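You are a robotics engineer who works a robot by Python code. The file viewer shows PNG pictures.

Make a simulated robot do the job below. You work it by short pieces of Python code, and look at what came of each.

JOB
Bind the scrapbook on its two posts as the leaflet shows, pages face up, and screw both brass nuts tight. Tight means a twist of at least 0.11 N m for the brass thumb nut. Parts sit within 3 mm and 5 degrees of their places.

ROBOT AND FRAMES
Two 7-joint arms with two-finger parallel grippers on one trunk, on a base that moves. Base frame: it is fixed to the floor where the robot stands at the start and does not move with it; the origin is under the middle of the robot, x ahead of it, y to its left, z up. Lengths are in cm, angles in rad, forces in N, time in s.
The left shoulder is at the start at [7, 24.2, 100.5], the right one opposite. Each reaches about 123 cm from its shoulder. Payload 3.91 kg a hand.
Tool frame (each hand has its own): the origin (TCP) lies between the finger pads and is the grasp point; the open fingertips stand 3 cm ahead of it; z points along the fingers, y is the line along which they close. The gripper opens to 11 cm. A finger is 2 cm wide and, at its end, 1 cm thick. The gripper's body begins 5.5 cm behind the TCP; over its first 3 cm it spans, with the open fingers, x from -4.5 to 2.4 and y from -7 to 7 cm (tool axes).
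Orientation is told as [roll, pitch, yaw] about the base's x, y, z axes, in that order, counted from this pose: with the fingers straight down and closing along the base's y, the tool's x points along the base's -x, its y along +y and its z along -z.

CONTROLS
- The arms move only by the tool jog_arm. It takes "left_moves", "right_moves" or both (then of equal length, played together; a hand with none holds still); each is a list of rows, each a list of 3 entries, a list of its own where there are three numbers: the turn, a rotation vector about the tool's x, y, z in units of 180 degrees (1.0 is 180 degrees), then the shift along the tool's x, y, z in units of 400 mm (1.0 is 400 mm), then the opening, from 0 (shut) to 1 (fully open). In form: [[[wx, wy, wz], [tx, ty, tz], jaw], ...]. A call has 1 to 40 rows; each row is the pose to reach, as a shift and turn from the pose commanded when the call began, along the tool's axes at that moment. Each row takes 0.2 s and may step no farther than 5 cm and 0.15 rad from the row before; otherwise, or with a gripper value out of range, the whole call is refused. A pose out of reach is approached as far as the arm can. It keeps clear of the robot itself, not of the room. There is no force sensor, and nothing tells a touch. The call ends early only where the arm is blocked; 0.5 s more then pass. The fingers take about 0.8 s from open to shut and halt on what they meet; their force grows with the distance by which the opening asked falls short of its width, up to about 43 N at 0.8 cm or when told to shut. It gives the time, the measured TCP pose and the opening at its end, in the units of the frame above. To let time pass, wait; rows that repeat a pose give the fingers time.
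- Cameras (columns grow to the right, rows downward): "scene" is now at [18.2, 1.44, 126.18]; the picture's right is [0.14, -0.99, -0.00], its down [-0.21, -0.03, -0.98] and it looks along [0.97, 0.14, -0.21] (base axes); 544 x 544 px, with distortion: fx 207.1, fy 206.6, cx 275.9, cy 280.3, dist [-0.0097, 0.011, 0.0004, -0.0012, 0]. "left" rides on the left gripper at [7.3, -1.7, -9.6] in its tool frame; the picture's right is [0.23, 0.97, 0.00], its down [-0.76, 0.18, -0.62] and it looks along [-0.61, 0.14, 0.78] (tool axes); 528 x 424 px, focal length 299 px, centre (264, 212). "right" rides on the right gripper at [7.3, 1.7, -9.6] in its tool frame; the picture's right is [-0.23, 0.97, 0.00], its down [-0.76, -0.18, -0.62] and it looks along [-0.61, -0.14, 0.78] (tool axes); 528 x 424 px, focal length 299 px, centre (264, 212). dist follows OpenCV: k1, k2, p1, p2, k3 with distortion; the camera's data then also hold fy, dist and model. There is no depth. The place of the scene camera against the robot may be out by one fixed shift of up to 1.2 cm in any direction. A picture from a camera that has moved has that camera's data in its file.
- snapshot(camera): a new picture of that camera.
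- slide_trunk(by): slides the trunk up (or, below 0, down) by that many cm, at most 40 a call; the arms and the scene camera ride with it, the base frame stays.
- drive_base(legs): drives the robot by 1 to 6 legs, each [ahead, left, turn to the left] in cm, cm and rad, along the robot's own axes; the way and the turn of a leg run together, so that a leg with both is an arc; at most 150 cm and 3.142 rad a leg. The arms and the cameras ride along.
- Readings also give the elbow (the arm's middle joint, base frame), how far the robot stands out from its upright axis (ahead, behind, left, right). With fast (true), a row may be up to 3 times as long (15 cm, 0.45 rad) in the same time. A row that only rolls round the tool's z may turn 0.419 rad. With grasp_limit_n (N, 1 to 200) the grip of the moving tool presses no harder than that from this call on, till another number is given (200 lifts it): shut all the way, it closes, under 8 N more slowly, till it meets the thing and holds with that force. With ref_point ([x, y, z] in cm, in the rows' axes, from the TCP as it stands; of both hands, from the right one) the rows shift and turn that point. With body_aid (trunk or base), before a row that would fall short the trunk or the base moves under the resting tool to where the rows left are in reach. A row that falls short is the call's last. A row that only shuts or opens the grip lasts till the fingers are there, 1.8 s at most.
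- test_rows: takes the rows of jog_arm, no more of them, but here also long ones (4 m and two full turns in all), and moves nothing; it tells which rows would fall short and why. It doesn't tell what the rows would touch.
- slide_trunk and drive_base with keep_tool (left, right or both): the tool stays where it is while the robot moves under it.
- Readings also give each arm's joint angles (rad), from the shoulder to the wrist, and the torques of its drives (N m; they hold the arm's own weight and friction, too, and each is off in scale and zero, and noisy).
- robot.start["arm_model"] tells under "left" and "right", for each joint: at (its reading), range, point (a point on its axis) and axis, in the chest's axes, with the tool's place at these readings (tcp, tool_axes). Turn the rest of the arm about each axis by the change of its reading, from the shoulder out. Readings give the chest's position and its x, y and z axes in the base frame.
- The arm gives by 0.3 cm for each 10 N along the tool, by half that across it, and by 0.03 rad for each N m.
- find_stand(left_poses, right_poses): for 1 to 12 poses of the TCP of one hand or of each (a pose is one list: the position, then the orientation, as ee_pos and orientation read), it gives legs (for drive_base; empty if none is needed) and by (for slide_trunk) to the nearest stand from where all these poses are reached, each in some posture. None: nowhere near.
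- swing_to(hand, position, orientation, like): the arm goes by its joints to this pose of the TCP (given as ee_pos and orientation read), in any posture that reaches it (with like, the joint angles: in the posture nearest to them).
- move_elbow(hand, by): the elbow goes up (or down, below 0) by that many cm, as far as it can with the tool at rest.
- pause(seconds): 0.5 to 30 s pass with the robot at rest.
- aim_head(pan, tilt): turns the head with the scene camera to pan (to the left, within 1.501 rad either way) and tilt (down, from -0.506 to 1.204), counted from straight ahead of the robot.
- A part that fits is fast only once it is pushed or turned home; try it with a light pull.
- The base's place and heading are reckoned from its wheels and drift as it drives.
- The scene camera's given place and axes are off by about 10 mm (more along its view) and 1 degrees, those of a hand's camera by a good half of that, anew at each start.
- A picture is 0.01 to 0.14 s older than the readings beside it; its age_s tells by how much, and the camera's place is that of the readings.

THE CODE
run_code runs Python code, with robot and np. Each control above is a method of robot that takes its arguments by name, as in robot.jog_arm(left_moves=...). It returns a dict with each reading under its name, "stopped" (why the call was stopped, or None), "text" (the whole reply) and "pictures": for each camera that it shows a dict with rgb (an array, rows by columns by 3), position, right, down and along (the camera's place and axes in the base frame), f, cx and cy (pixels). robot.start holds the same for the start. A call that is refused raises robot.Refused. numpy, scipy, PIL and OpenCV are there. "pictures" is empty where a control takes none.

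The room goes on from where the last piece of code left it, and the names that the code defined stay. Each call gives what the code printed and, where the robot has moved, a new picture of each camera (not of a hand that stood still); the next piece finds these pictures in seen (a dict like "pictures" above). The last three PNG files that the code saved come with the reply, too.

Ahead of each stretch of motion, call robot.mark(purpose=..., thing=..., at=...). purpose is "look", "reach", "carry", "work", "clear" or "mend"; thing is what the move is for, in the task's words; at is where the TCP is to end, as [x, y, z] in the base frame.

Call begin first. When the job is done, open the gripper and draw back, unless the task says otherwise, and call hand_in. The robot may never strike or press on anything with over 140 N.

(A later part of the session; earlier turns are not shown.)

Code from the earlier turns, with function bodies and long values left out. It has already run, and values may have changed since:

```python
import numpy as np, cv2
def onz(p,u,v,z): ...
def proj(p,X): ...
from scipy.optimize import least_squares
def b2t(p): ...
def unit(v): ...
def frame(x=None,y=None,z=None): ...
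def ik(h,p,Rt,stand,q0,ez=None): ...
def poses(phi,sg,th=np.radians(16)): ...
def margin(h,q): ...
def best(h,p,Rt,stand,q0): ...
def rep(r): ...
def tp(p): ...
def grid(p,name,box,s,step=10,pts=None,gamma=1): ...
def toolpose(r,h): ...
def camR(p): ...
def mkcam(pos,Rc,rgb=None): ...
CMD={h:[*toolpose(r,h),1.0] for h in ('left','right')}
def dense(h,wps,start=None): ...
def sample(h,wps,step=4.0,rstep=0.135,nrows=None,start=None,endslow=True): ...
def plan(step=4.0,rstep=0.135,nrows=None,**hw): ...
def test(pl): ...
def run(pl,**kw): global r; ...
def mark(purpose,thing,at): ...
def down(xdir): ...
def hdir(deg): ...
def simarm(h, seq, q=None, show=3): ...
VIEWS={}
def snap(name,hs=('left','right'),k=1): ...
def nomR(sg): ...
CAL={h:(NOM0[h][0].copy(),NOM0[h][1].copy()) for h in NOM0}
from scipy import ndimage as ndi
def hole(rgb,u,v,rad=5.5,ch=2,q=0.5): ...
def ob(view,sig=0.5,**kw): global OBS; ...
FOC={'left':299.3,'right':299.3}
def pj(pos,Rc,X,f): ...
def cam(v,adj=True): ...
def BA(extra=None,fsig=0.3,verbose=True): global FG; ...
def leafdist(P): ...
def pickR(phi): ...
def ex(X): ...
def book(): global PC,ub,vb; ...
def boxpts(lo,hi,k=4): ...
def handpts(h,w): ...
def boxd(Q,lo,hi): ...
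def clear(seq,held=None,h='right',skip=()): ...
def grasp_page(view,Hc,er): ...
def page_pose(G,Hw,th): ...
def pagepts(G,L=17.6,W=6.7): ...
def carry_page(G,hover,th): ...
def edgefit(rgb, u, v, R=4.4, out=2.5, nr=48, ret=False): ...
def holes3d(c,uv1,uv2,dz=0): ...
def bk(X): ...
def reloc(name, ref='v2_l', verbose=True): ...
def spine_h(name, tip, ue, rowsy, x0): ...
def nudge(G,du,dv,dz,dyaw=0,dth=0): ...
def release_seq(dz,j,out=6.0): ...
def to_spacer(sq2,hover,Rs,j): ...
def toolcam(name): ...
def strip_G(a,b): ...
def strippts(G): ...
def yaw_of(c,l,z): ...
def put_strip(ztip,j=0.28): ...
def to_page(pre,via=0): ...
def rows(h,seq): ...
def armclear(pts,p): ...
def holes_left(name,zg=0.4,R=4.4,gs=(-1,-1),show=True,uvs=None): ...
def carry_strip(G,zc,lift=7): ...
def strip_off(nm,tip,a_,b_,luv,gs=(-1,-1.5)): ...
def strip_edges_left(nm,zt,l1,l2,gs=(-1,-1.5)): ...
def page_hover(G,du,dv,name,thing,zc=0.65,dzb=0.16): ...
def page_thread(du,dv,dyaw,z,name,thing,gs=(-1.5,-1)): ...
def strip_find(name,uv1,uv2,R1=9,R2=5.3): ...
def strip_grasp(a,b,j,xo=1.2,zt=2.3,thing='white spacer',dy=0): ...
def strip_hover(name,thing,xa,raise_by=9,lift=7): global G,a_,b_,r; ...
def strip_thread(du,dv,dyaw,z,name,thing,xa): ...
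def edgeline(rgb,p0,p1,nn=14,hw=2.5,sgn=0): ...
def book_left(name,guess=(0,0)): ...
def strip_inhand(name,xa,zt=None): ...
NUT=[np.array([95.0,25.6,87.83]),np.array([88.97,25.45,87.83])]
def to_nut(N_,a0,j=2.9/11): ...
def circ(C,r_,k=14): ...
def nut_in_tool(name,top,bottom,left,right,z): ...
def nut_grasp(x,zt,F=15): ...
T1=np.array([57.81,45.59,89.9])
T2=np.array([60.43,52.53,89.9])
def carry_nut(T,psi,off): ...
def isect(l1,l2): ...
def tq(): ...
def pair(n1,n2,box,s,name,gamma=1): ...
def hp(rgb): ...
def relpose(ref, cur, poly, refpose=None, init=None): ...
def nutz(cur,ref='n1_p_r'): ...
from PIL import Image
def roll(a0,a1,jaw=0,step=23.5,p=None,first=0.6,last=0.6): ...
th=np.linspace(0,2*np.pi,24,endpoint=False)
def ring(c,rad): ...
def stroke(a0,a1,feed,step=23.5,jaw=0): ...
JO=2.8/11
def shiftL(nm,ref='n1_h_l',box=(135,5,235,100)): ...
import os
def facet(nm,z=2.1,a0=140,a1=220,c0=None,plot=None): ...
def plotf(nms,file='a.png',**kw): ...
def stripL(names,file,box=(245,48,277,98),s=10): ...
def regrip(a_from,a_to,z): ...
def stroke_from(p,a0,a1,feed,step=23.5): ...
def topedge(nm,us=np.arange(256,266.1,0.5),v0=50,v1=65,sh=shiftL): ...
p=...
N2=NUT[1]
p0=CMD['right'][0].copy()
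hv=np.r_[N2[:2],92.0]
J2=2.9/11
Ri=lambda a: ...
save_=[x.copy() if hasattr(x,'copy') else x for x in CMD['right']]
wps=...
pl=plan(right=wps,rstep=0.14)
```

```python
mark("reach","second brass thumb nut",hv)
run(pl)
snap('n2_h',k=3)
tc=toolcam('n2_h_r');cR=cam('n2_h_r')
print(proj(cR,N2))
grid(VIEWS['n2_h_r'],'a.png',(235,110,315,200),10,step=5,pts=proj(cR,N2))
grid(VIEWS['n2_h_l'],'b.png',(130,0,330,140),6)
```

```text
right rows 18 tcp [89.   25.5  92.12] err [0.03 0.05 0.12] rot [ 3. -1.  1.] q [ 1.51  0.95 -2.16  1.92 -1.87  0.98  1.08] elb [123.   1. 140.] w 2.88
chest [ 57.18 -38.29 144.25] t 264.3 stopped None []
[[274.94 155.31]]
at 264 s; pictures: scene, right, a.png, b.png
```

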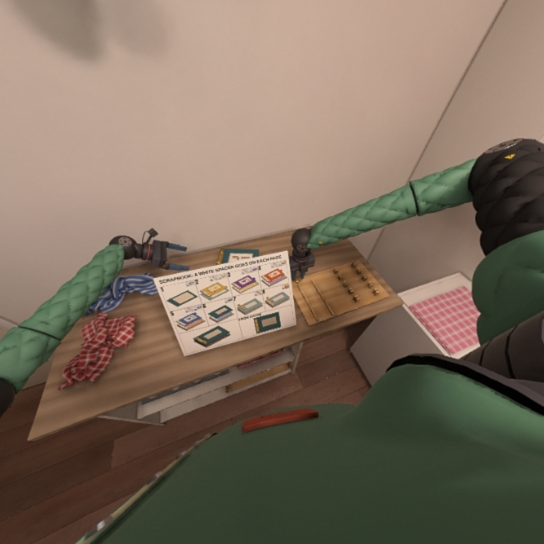

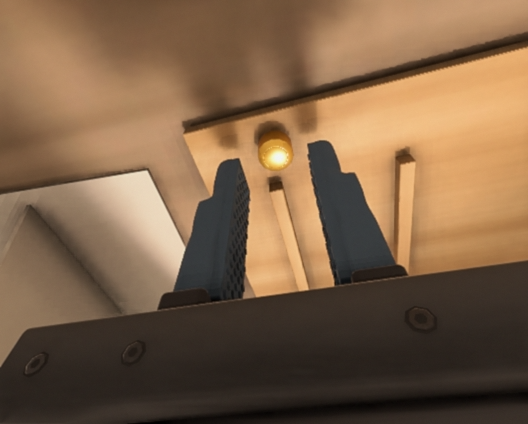

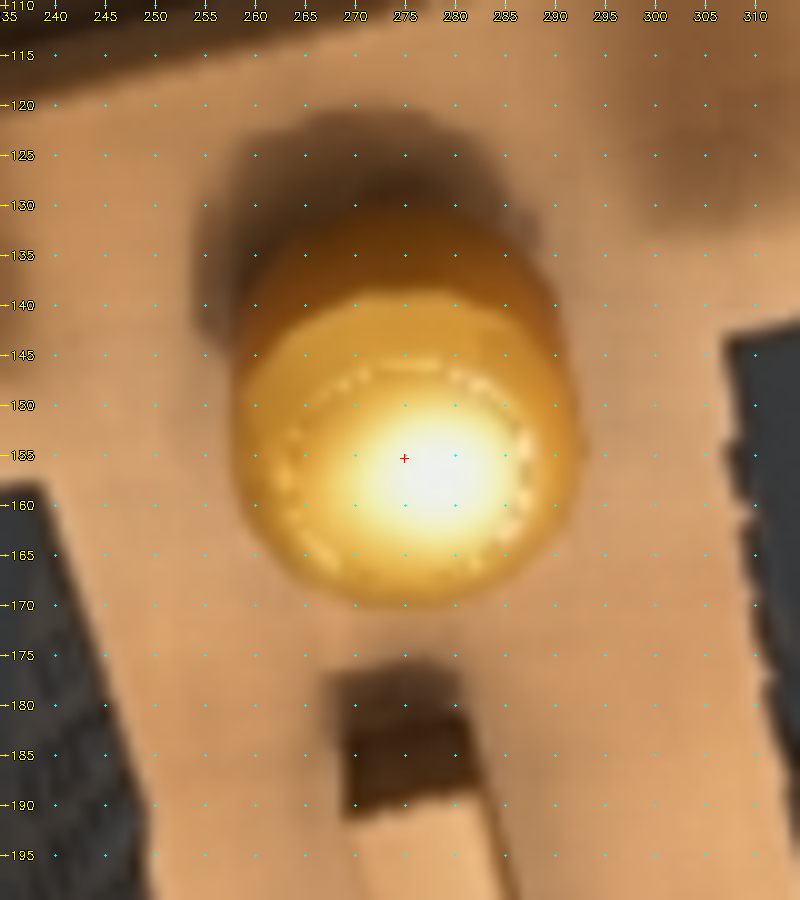

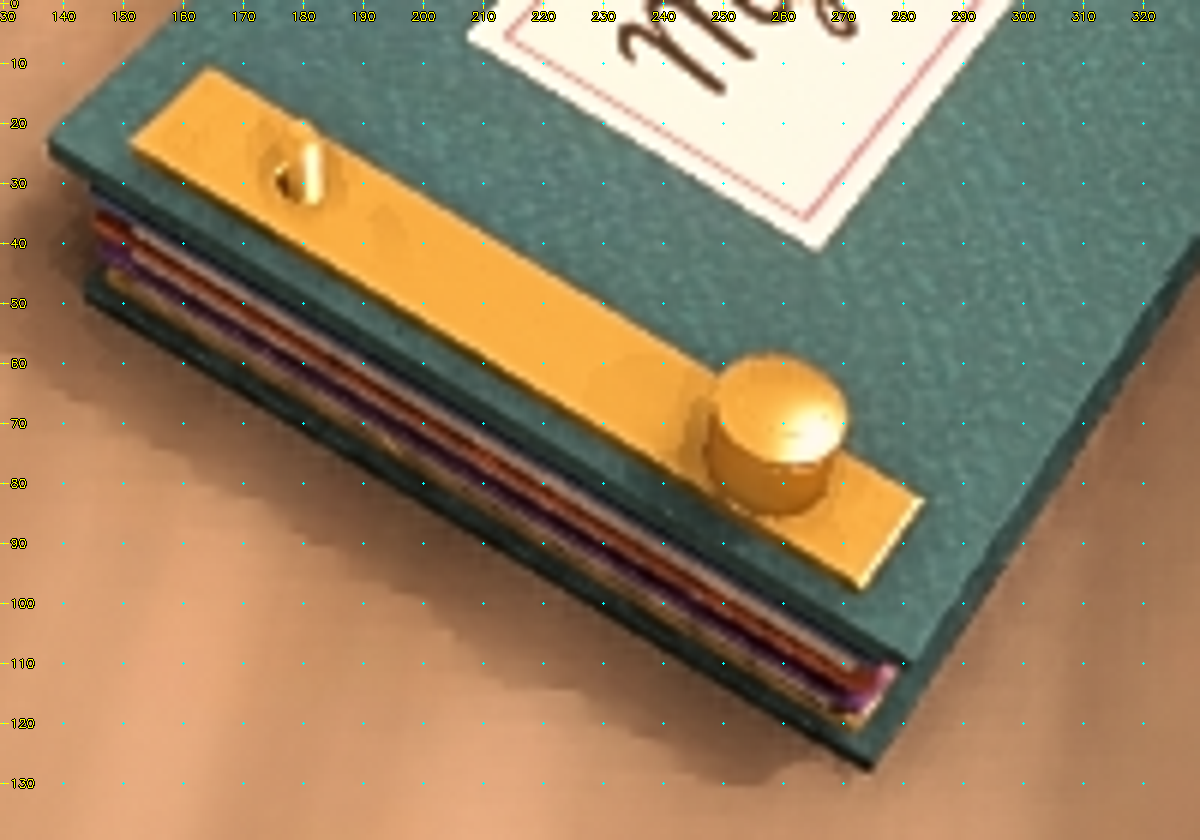

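```python
v=VIEWS['n2_h_r'];zt=(v['R'].T@(N2-v['p']))[2];print(zt,v['R'].T@(N2-v['p']))
x=nut_in_tool('n2_h_r',(275,138.4),(275.5,170.3),(257.6,154.5),(292.6,154),zt);print(x)
assert np.hypot(x[0],x[1])<0.3 and abs(x[2]-0.89)<0.06
nut_grasp(x,zt,F=15)
snap('n2_g',('right',),k=3)
pair('n1_g_r','n2_g_r',(250,140,305,200),14,'a.png',gamma=0.8);os.remove('/tmp/t.png')
```

```text
4.274855556550766 [-0.04 -0.05  4.27]
[-0.02 -0.03  0.88]
right rows 6 tcp [88.88 25.36 89.86] err [-0.06 -0.07  0.1 ] rot [ 3. -3.  1.] q [ 1.48  0.93 -2.17  1.89 -1.89  0.95  1.09] elb [123.   2. 139.] w 1.75
chest [ 57.16 -38.27 144.28] t 267.2 stopped None []
at 267 s; pictures: scene, right, a.png
```

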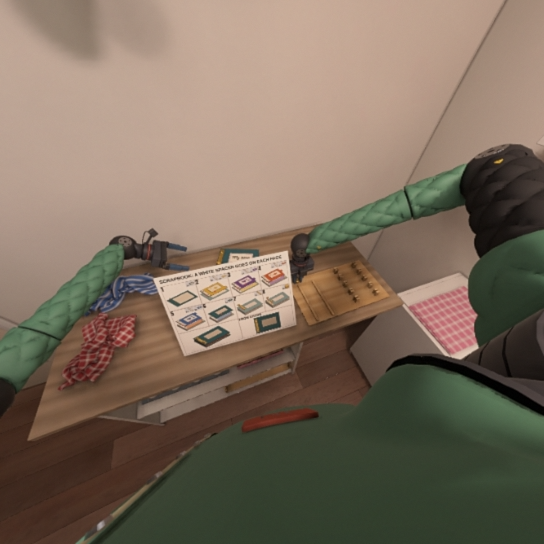

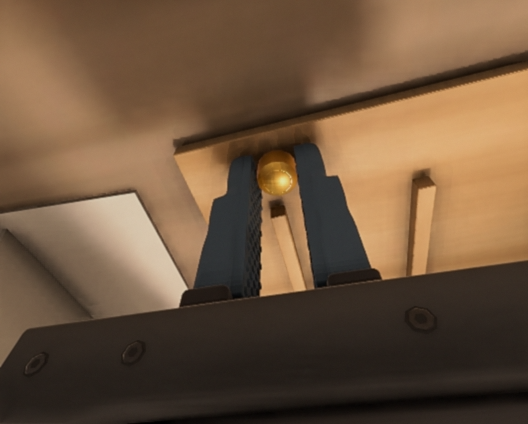

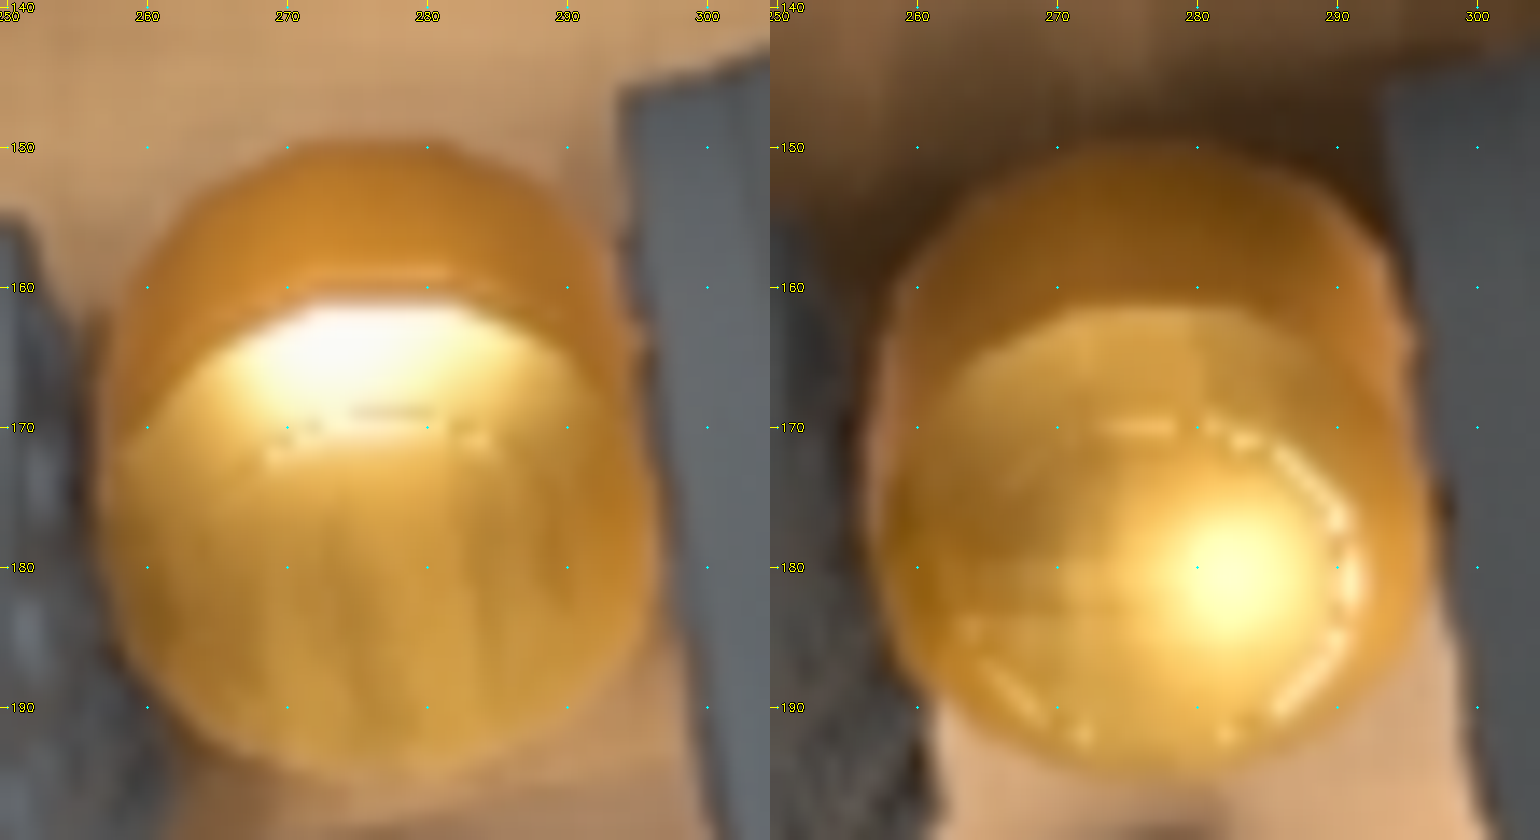

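```python
g=CMD['right'][0].copy();off=np.array([0,-0.05,0.14]);pe=T2+[0,0,3.03+0.35]-off
Ri=lambda a: down(hdir(a))
wps=[(g+[0,0.1,2.5],Ri(93),0),(g+[-0.3,6,7],Ri(118),0),([86,39,98],Ri(165),0),([77,45.5,98.3],Ri(225),0),(pe+[6,-1.5,3.8],Ri(285),0),(pe+[0,0,1.6],Ri(313),0),(pe,Ri(315),0)]
pl=plan(right=wps,rstep=0.142)
nutpts=np.array([[0.9*np.cos(a),0.9*np.sin(a),3.03] for a in th])
print(len(pl['right']));clear(pl['right'],nutpts);simarm('right',pl['right']);test(pl)
for s_ in pl['right'][-6:]: print(s_[0])
```

```text
30
{'table-fing': (2.8, 0), 'table-held': (2.8, 0), 'wall-body': (2.1, 29), 'wall-wrist': (2.7, 29)}
0 [88.9 25.5 91.9] res 0.0 [ 1.5   0.94 -2.18  1.92 -1.86  0.98  1.03] elb [123.   3. 140.] wr [ 89.  26. 111.] [10.5, 99.0]
3 [88.7 31.1 96.7] res 0.0 [ 1.58  0.9  -2.16  1.85 -1.73  1.02  0.53] elb [122.   5. 142.] wr [ 89.  31. 116.] [13.9, 99.0]
6 [87.8 35.4 97.6] res 0.0 [ 1.59  0.84 -2.15  1.76 -1.66  1.02  0.05] elb [120.   7. 143.] wr [ 88.  35. 117.] [17.1, 99.0]
9 [86.1 38.9 98. ] res 0.0 [ 1.59  0.78 -2.13  1.68 -1.61  1.03 -0.4 ] elb [117.   9. 143.] wr [ 86.  39. 117.] [19.1, 99.0]
12 [83.2 41.7 98.2] res 0.0 [ 1.58  0.72 -2.11  1.61 -1.58  1.04 -0.82] elb [114.  12. 143.] wr [ 83.  42. 117.] [20.0, 99.0]
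15 [79.2 44.2 98.3] res 0.0 [ 1.56  0.64 -2.09  1.54 -1.55  1.05 -1.23] elb [111.  14. 142.] wr [ 79.  44. 117.] [20.4, 99.0]
18 [75.2 46.6 98.2] res 0.0 [ 1.54  0.56 -2.06  1.46 -1.53  1.07 -1.65] elb [107.  16. 141.] wr [ 75.  47. 117.] [20.8, 99.0]
21 [71.1 49.  97.8] res 0.0 [ 1.52  0.48 -2.04  1.37 -1.51  1.08 -2.08] elb [103.  18. 140.] wr [ 71.  49. 117.] [20.8, 99.0]
24 [66.6 51.  97. ] res 0.0 [ 1.49  0.39 -2.01  1.28 -1.5   1.1  -2.5 ] elb [ 99.  20. 138.] wr [ 67.  51. 116.] [20.4, 99.0]
27 [60.8 52.5 95.5] res 0.0 [ 1.45  0.29 -1.99  1.17 -1.49  1.11 -2.92] elb [ 93.  21. 136.] wr [ 61.  52. 114.] [19.2, 99.0]
29 [60.4 52.6 93.1] res 0.67 [ 1.39  0.28 -1.94  1.15 -1.57  1.12 -3.  ] elb [ 93.  21. 134.] wr [ 60.  52. 112.] [16.9, 99.0]
[66.63 51.01 96.98]
[64.74 51.57 96.68]
[62.49 52.12 96.25]
[60.8  52.5  95.49]
[60.43 52.58 94.51]
[60.43 52.58 93.14]
at 267 s; pictures: scene
```

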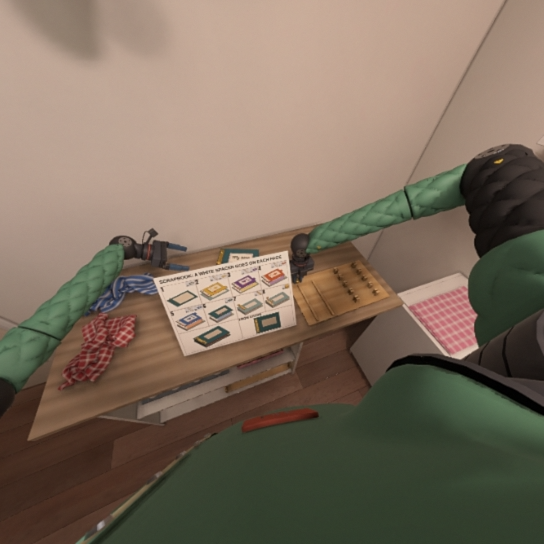

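```python
A2=308
wps=[(g+[0,0.1,2.5],Ri(93),0),(g+[-0.3,6,7],Ri(118),0),([86,39,98],Ri(165),0),([77,45.5,98.3],Ri(222),0),(pe+[6,-1.5,3.8],Ri(280),0),(pe+[0,0,1.6],Ri(A2-2),0),(pe,Ri(A2),0)]
pl=plan(right=wps,rstep=0.142);clear(pl['right'],nutpts)
mark("carry","second brass thumb nut",pe)
run(pl)
print(tq())
snap('n2_p',k=4)
cR=cam('n2_p_r');print(proj(cR,T2),proj(cR,T1+[0,0,0.25]))
grid(VIEWS['n2_p_r'],'a.png',(170,60,470,260),5)
pair('n2_h_l','n2_p_l',(140,0,220,60),10,'b.png');os.remove('/tmp/t.png')
```

```text
{'table-fing': (2.8, 0), 'table-held': (2.8, 0), 'wall-body': (2.4, 28), 'wall-wrist': (2.7, 27)}
right rows 29 tcp [60.57 52.48 93.25] err [ 0.14 -0.1   0.11] rot [-1. -6.  0.] q [ 1.43  0.28 -1.99  1.13 -1.51  1.09 -2.92] elb [ 92.  20. 136.] w 1.75
chest [ 56.79 -37.99 144.73] t 274.1 stopped None []
[61.93  0.81 12.03  1.8  -0.47 -0.09  0.33]
[[278.16 164.65]] [[428.17  43.46]]
at 274 s; pictures: scene, right, a.png, b.png
```

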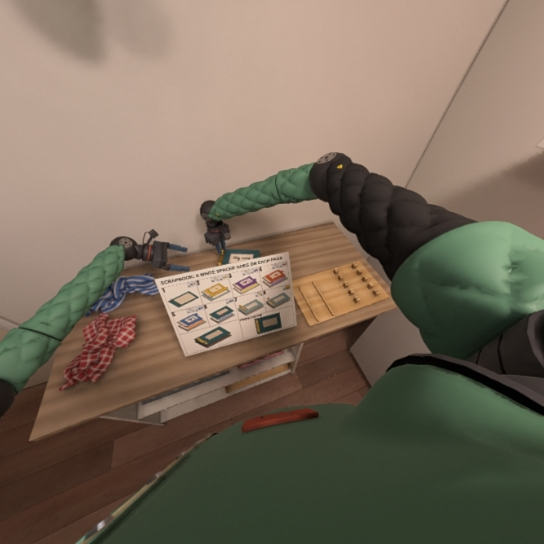

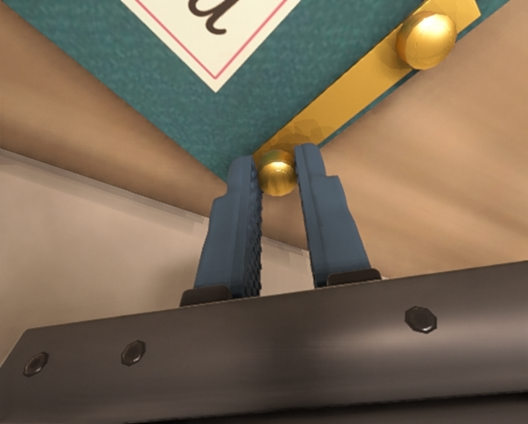

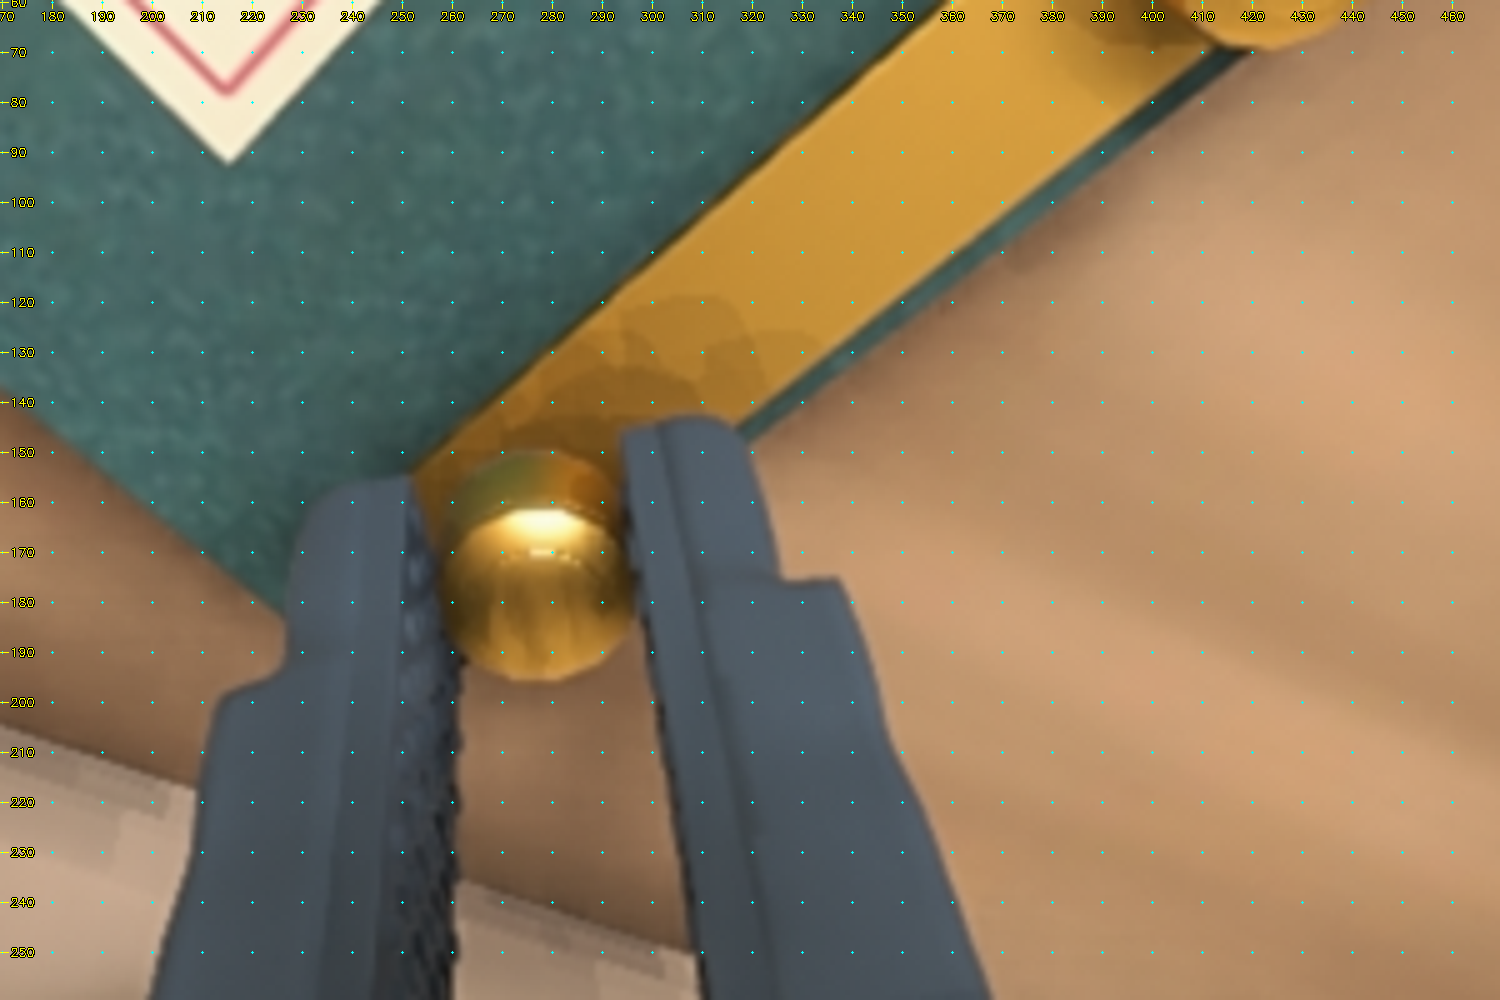

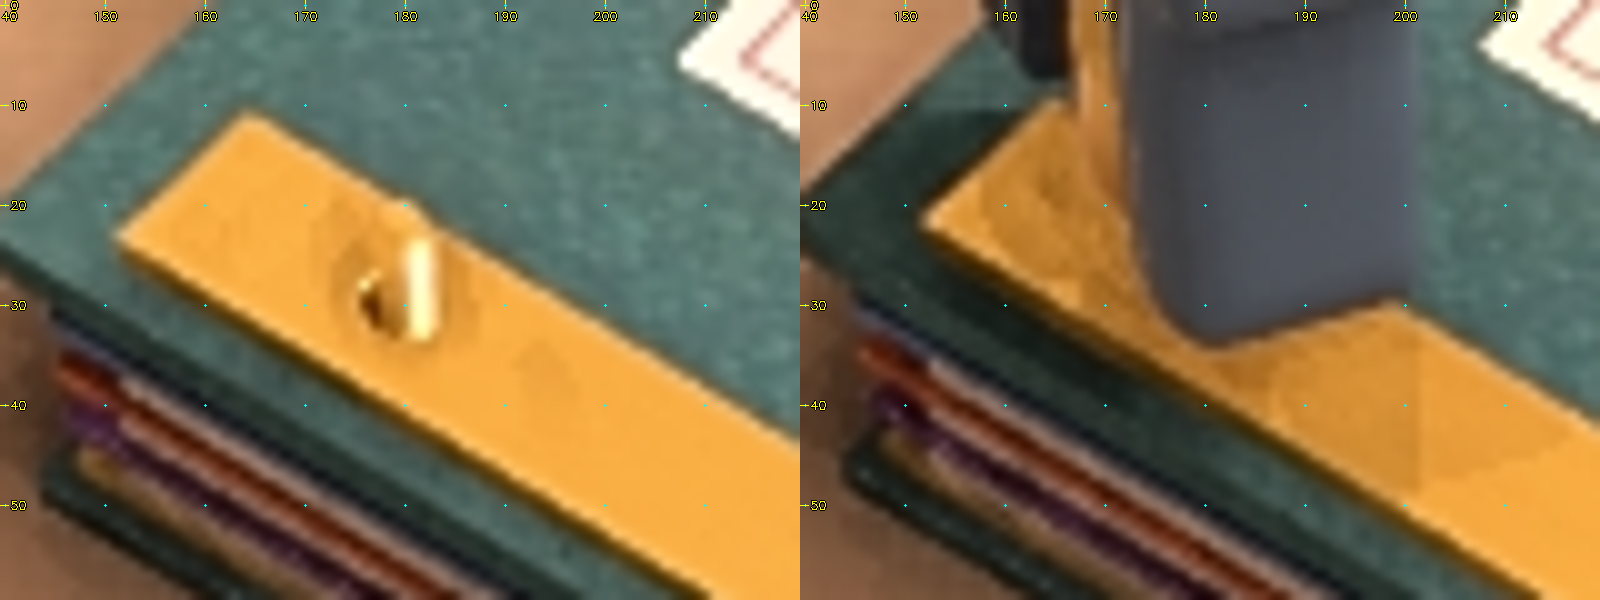

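```python
ims=[]
for nm,c in (('n1_u_r',(128,190)),('n1_s_r',(121,66)),('n1_n_r',(447,127)),('n1_j_r',(168,234))):
    grid(VIEWS[nm],'/tmp/t.png',(c[0]-16,c[1]-18,c[0]+16,c[1]+18),12,step=5);ims.append(np.array(Image.open('/tmp/t.png')))
os.remove('/tmp/t.png');Image.fromarray(np.hstack(ims)).save('a.png')
grid(VIEWS['n2_p_r'],'b.png',(390,0,490,80),10,step=5)
```

```text
at 274 s; pictures: a.png, b.png
```

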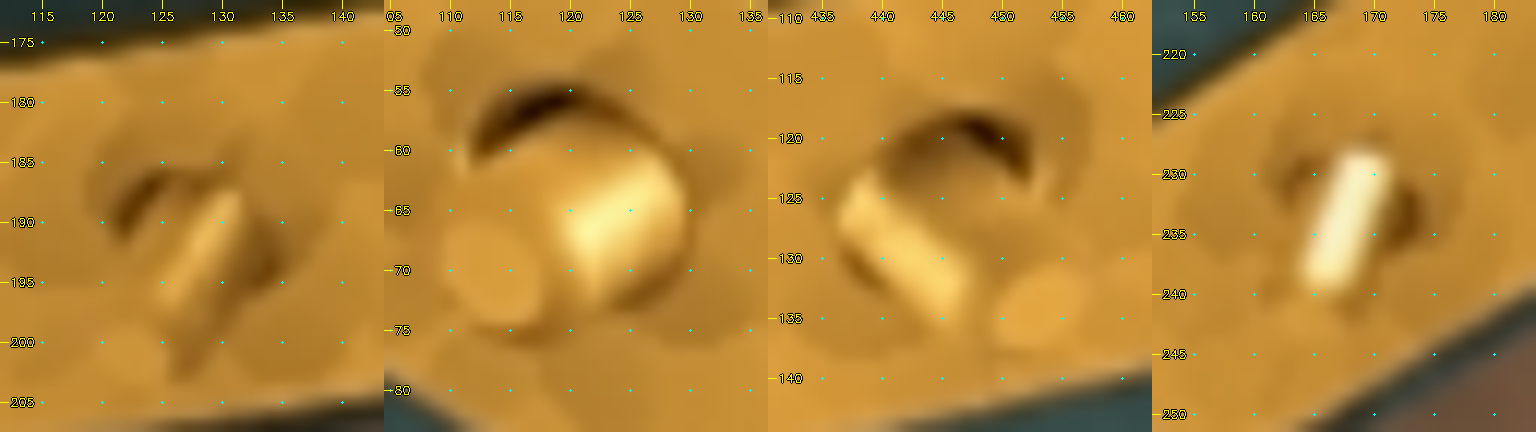

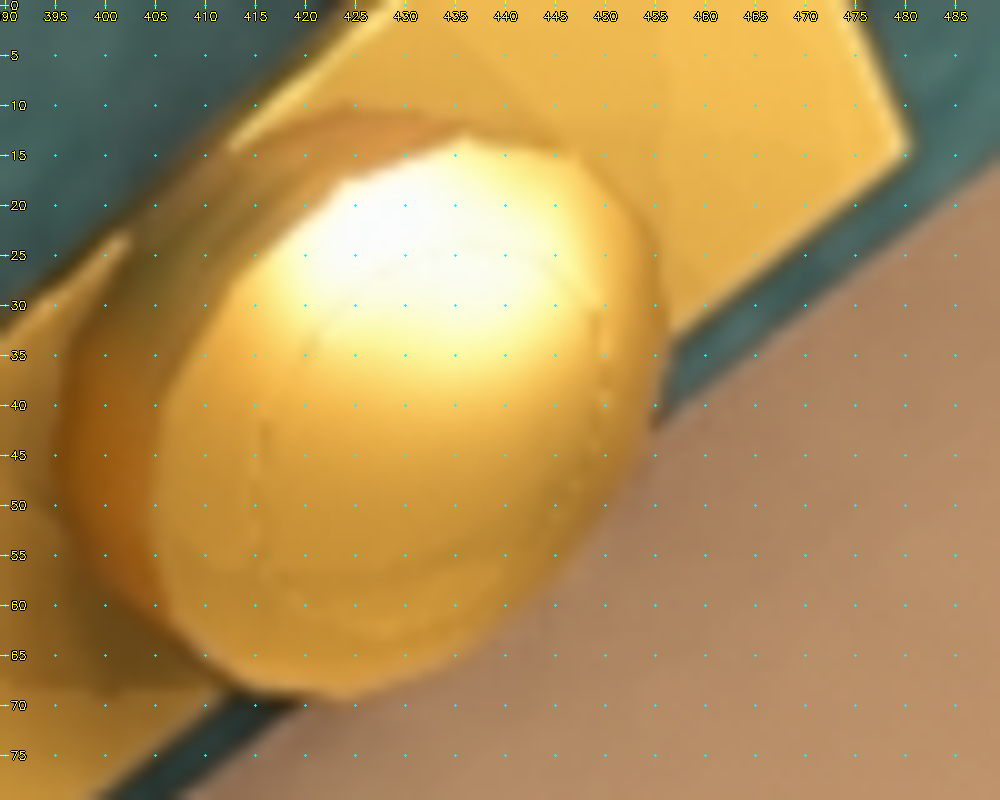

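```python
P2POLY=[(130,10),(330,10),(300,75),(232,138),(205,150),(105,55)]
obs={'n1_u_r':(122.5,201.3),'n1_s_r':(113.5,70.3),'n1_j_r':(165,242.3)}
v0=VIEWS['n2_p_r'];t_,Rc_=CAL['right'];f_=FOC['right'];L=[]
for nm,uv in obs.items():
    p,Rq,dr,e_=relpose('n2_p_r',nm,P2POLY)
    o=p+Rq@t_;d=Rq@Rc_@np.array([(uv[0]-263.5)/f_,(uv[1]-211.5)/f_,1]);d/=np.linalg.norm(d);L.append((o,d))
    print(nm,'dp',p-VIEWS[nm]['p'],(1000*dr).round(1),round(e_,2),'tip@89.9',o+d*(89.9-o[2])/d[2],'P1 by axis',p+Rq@[0,0,2.03])
A=sum(np.eye(3)-np.outer(d,d) for o,d in L);b=sum((np.eye(3)-np.outer(d,d))@o for o,d in L);X=np.linalg.solve(A,b);print('tri',X)
nb=v0['p']+v0['R']@[0,0,3.03];print('nut bottom',nb)
pts=[(424,17.8),(436,12.8),(447,15),(456.3,35),(443,59.5),(424,69.2),(413,67.5),(404.6,50),(412,29)]
Pn=np.array([onz(cR,*uv,90.15) for uv in pts]);s=least_squares(lambda x:np.linalg.norm(Pn[:,:2]-x[:2],axis=1)-x[2],[57.8,45.6,0.9]);print('nut1',s.x,s.fun.round(2),'-> P2',s.x[:2]+(T2-T1)[:2])
```

```text
n1_u_r dp [ 0.03 -0.13  0.02] [ 0.7 -0.   1.7] 0.21 tip@89.9 [60.48 52.54 89.9 ] P1 by axis [57.82 45.53 90.11]
n1_s_r dp [-0.08 -0.09 -0.03] [-0.1  0.3  2.7] 0.09 tip@89.9 [60.46 52.5  89.9 ] P1 by axis [57.83 45.54 90.26]
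n1_j_r dp [-0.01 -0.05  0.03] [-1.2  0.5 -3.1] 0.61 tip@89.9 [60.48 52.51 89.9 ] P1 by axis [57.74 45.49 90.46]
tri [60.48 52.49 89.94]
nut bottom [60.56 52.49 90.29]
nut1 [57.77 45.54  0.9 ] [-0.    0.02 -0.   -0.   -0.01  0.01  0.01 -0.01 -0.01] -> P2 [60.39 52.48]
at 274 s; pictures: none, as the robot has not moved
```

```python
p,Rq,_=CMD['right'];dxy=np.array([-0.11,0.01,0])
sq=[(p+dxy+[0,0,-0.1],Rq,0),(p+dxy+[0,0,-0.38],Rq,0),(p+dxy+[0,0,-0.62],Rq,0)]
mark("carry","second brass thumb nut",sq[-1][0])
run({'right':sq})
print(tq())
snap('n2_q',k=4)
def nutz2(cur):
    p,Rq,dr,e_=relpose('n2_p_r',cur,P2POLY);print(cur,'nut-bottom point',p+Rq@[0,0,3.03],'cmd',VIEWS[cur]['cmd'][0],(1000*dr).round(1),round(e_,2))
nutz2('n2_q_r')
pair('n2_p_r','n2_q_r',(245,130,310,200),12,'a.png',gamma=0.8)
pair('n2_p_l','n2_q_l',(140,0,220,60),10,'b.png');os.remove('/tmp/t.png')
```

```text
right rows 3 tcp [60.5  52.6  92.71] err [0.18 0.01 0.19] rot [-0. -8.  0.] q [ 1.42  0.27 -1.99  1.12 -1.51  1.09 -2.93] elb [ 92.  20. 135.] w 1.75
chest [ 56.8  -38.02 144.73] t 275.1 stopped None []
[61.02 -1.74 10.72  2.04 -0.44 -0.2   0.42]
n2_q_r nut-bottom point [60.44 52.45 89.7 ] cmd [60.32 52.59 92.52] [-0.4  0.2 -0.6] 0.13
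at 275 s; pictures: scene, right, a.png, b.png
```

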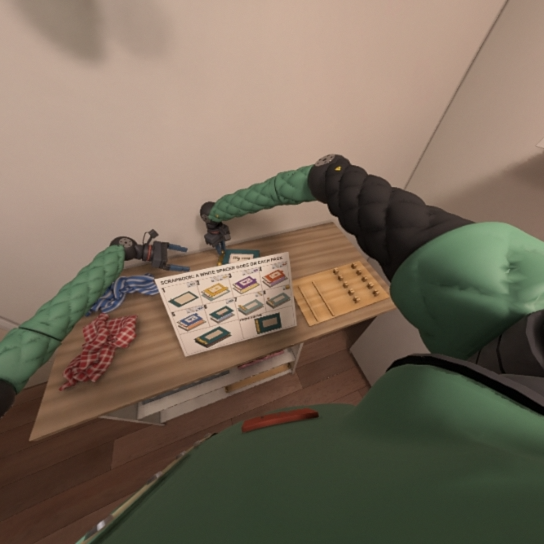

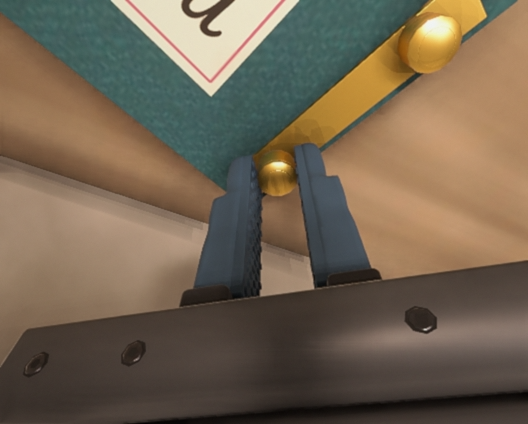

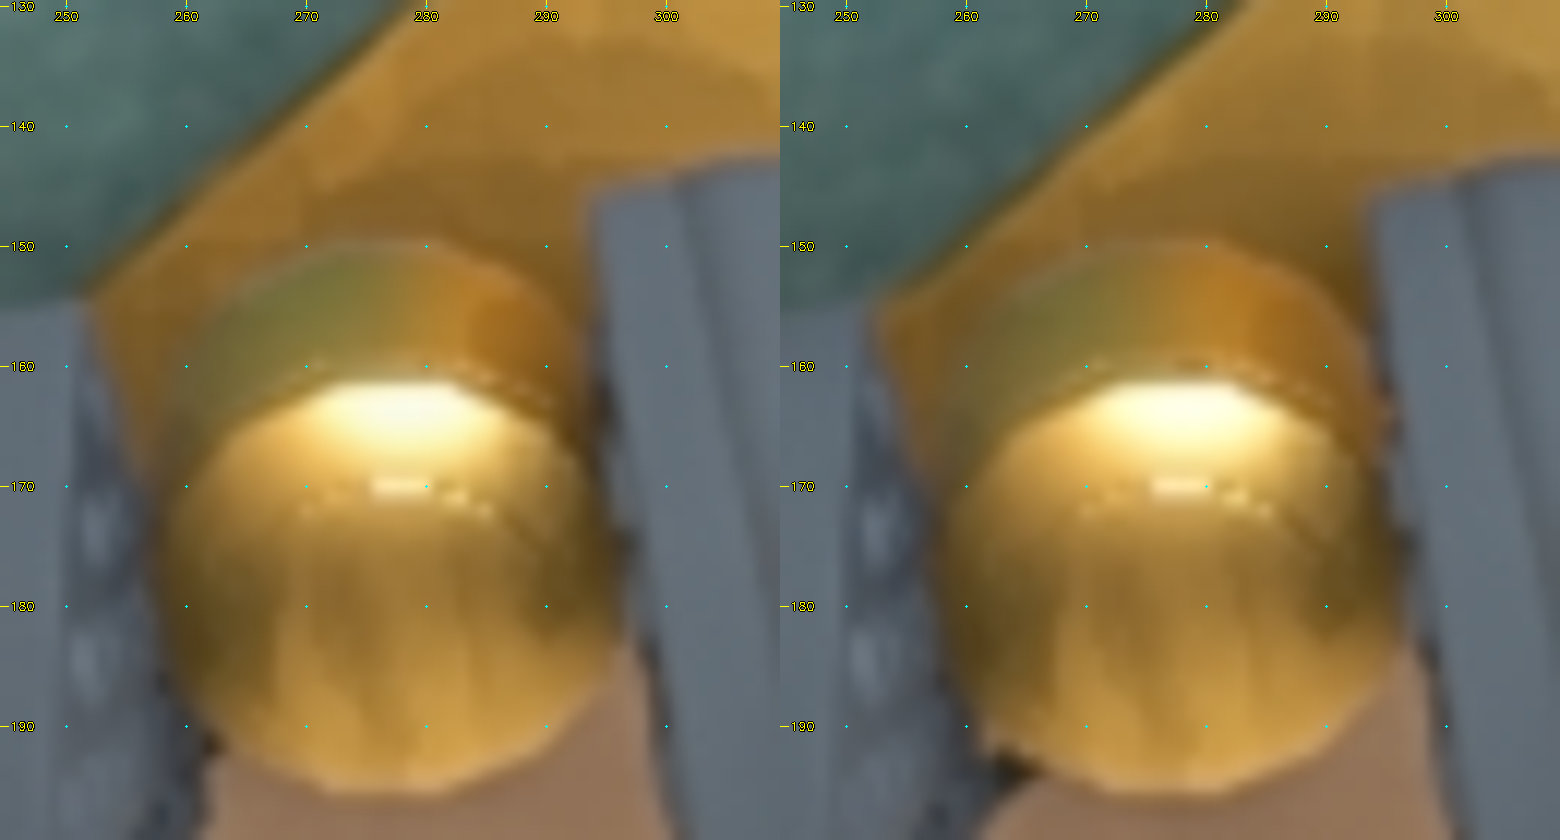

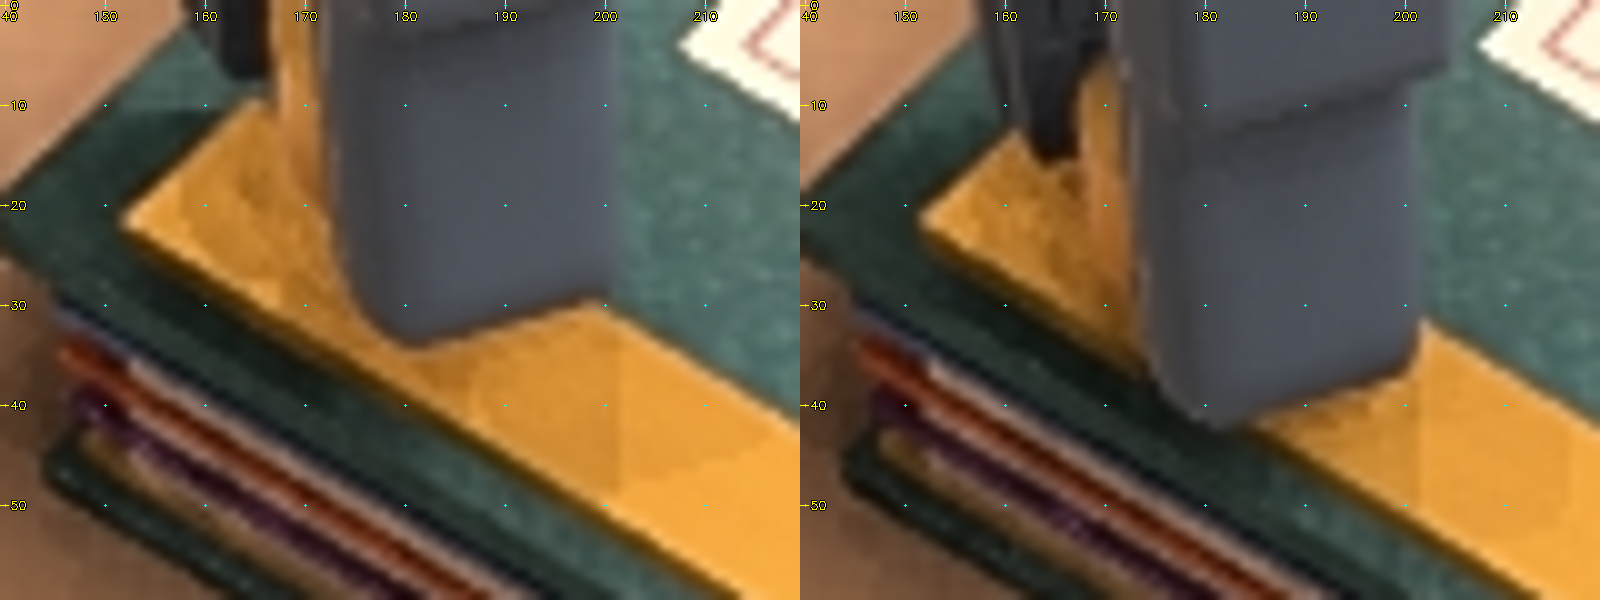

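```python
w=[onz(cR,*uv,86.1) for uv in ((172,205),(208,217),(262,235),(305,249))];print(np.array(w))
assert min(x[1] for x in w)>60.2
B2=165
sq=stroke_from(CMD['right'][0].copy(),A2,B2,0.25,step=20)
mark("work","second brass thumb nut",sq[-1][0])
run({'right':sq})
print(tq())
snap('n2_a',k=4)
pair('n2_q_r','n2_a_r',(245,130,310,200),12,'a.png',gamma=0.8)
pair('n2_h_l','n2_a_l',(140,0,220,60),10,'b.png');os.remove('/tmp/t.png')
```

```text
[[64.58 60.39 86.1 ]
 [61.97 60.36 86.1 ]
 [57.75 60.31 86.1 ]
 [54.09 60.23 86.1 ]]
right rows 9 tcp [60.32 52.47 92.4 ] err [-0.   -0.12  0.13] rot [ 4. -2.  1.] q [ 1.46  0.25 -2.07  1.12 -1.45  1.04 -0.44] elb [ 91.  20. 137.] w 1.75
chest [ 56.77 -38.   144.71] t 277.5 stopped None []
[61.81 -1.07  9.67 -0.11 -0.45  0.01  0.24]
at 277 s; pictures: scene, right, a.png, b.png
```

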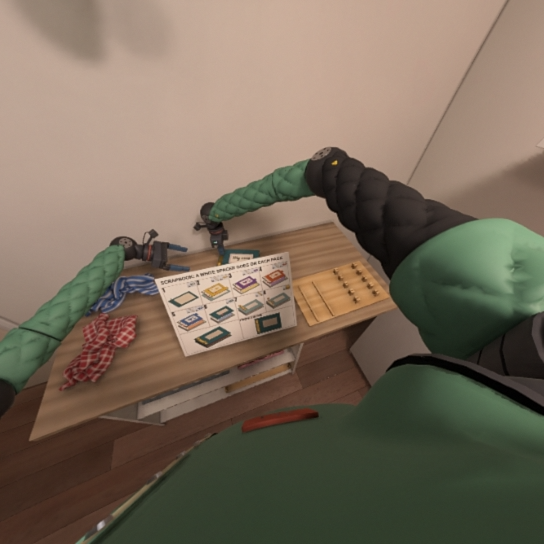

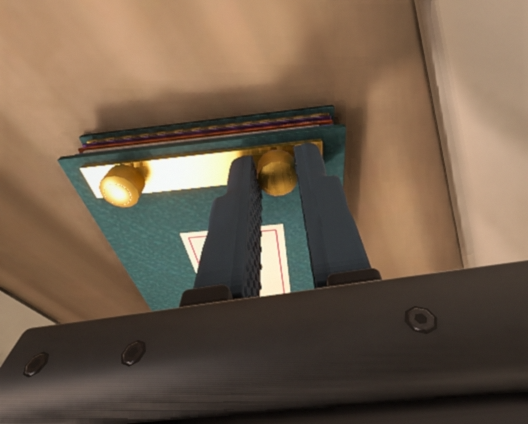

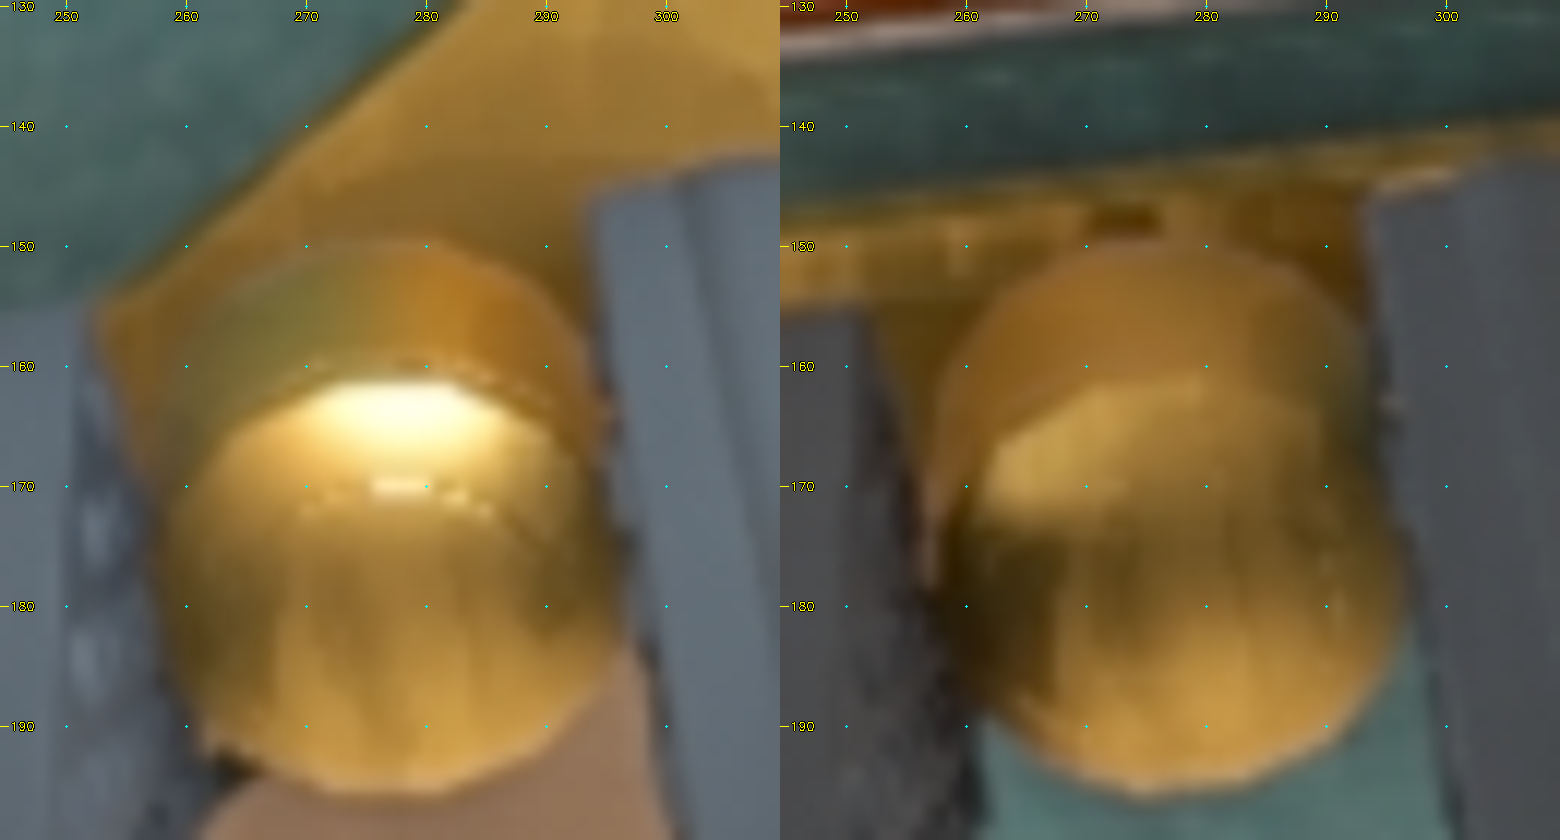

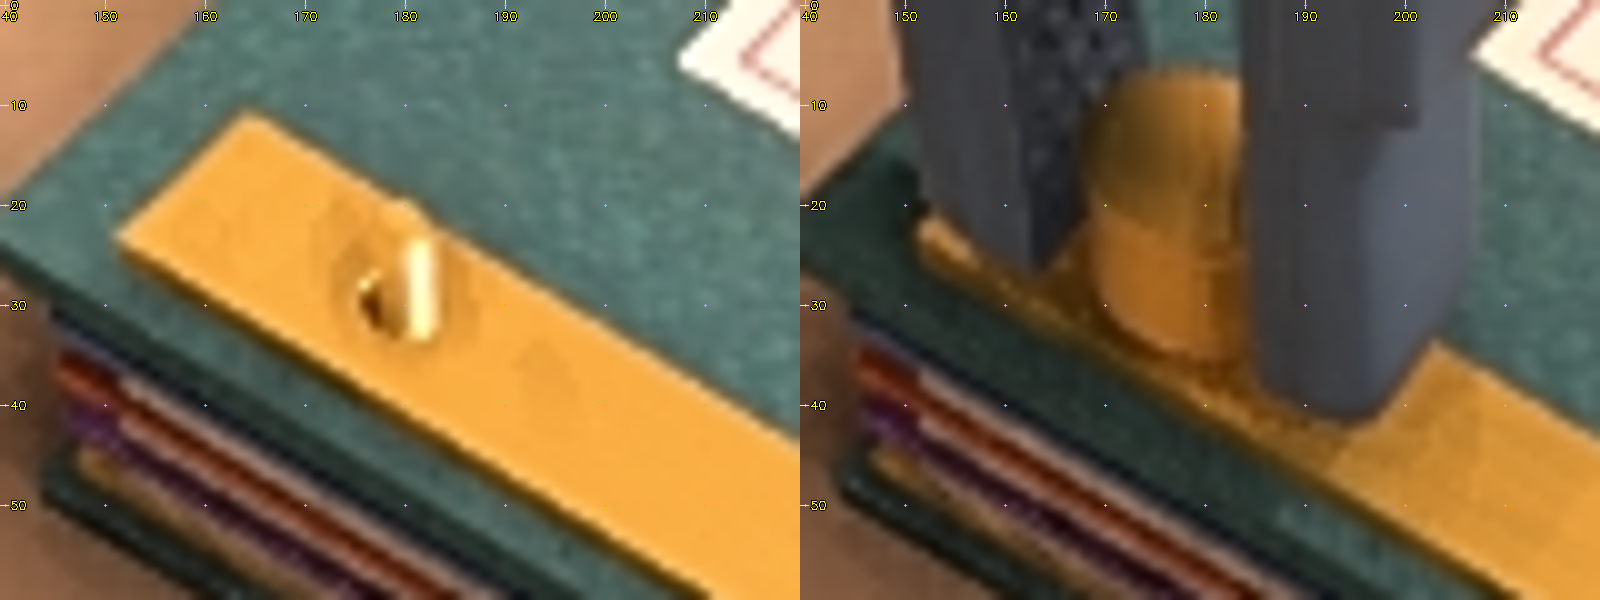

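```python
XY2=np.array([60.38,52.62])
def cycle(p,z,feed,a0=A2,a1=B2,aprev=B2):
    p2=np.r_[XY2,z]
    sq=[(p.copy(),down(hdir(aprev)),JO),(p2,down(hdir(aprev+8)),JO)]+roll(aprev+8,a0,JO,p=p2,first=0.9,last=0.9)
    sq.append((p2,sq[-1][1],0));p3=p2-[0,0,feed]
    return sq+[(p3,down(hdir(a0-8)),0)]+roll(a0-8,a1,0,23.5,p3,first=0.9,last=0.9)
def cycles(zs,feed=0.12,F=9):
    sq=[];p=CMD['right'][0]
    for z in zs: sq+=cycle(p,z,feed);p=sq[-1][0]
    mark("work","second brass thumb nut",p);run({'right':sq},grasp_limit_n=F);print(tq())
def shiftL2(nm,ref='n2_h_l'):
    A=cv2.cvtColor(VIEWS[ref]['rgb'],cv2.COLOR_RGB2GRAY).astype(np.float32);B=cv2.cvtColor(VIEWS[nm]['rgb'],cv2.COLOR_RGB2GRAY).astype(np.float32)
    m=np.zeros(A.shape,np.uint8);cv2.fillPoly(m,[np.array([(134,22),(146,26),(200,56),(214,40),(245,55),(290,80),(278,130),(140,55)],np.int32)],1)
    ys,xs=np.nonzero(m);A=cv2.GaussianBlur(A,(0,0),0.8);B=cv2.GaussianBlur(B,(0,0),0.8);c=np.array([180,30.])
    def f(x):
        u=xs-c[0];v=ys-c[1]
        return (x[3]*ndi.map_coordinates(B,[c[1]+v+x[1]+x[2]*u/100,c[0]+u+x[0]-x[2]*v/100],order=1)+x[4]-A[ys,xs])/5
    return least_squares(f,[0,-1.5,0,1,0],loss='soft_l1').x[:3]
def top2(nm): return round(topedge(nm,np.arange(175.5,181.6,0.5),2.5,14,shiftL2),2)
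def strip2(names,file,box=(160,0,195,48),s=11):
    ims=[]
    for nm in names:
        d=shiftL2(nm+'_l');print(nm,d.round(2),top2(nm))
        M=np.float32([[1,0,-d[0]],[0,1,-d[1]]]);im=cv2.warpAffine(VIEWS[nm+'_l']['rgb'],M,(528,424),flags=cv2.INTER_CUBIC)
        grid(im,'/tmp/t.png',box,s,step=5,gamma=0.8);ims.append(np.array(Image.open('/tmp/t.png')))
    os.remove('/tmp/t.png');Image.fromarray(np.hstack(ims)).save(file)
cycles([92.28,92.26])
snap('n2_b',k=4)
strip2(['n2_a','n2_b'],'a.png',s=14)
pair('n2_a_r','n2_b_r',(245,130,310,200),12,'b.png',gamma=0.8);os.remove('/tmp/t.png')
```

```text
right rows 32 tcp [60.4  52.66 92.33] err [0.02 0.04 0.19] rot [-2. -3. -4.] q [ 1.45  0.26 -2.06  1.11 -1.45  1.05 -0.44] elb [ 91.  20. 136.] w 1.76
chest [ 56.71 -38.02 144.59] t 287.6 stopped None []
[63.99 -0.84 10.69 -1.07 -0.86 -0.29  0.36]
n2_a [-0.36 -0.62 -0.27] 7.21
n2_b [-1.13 -0.65  0.21] 7.66
at 288 s; pictures: scene, a.png, b.png
```

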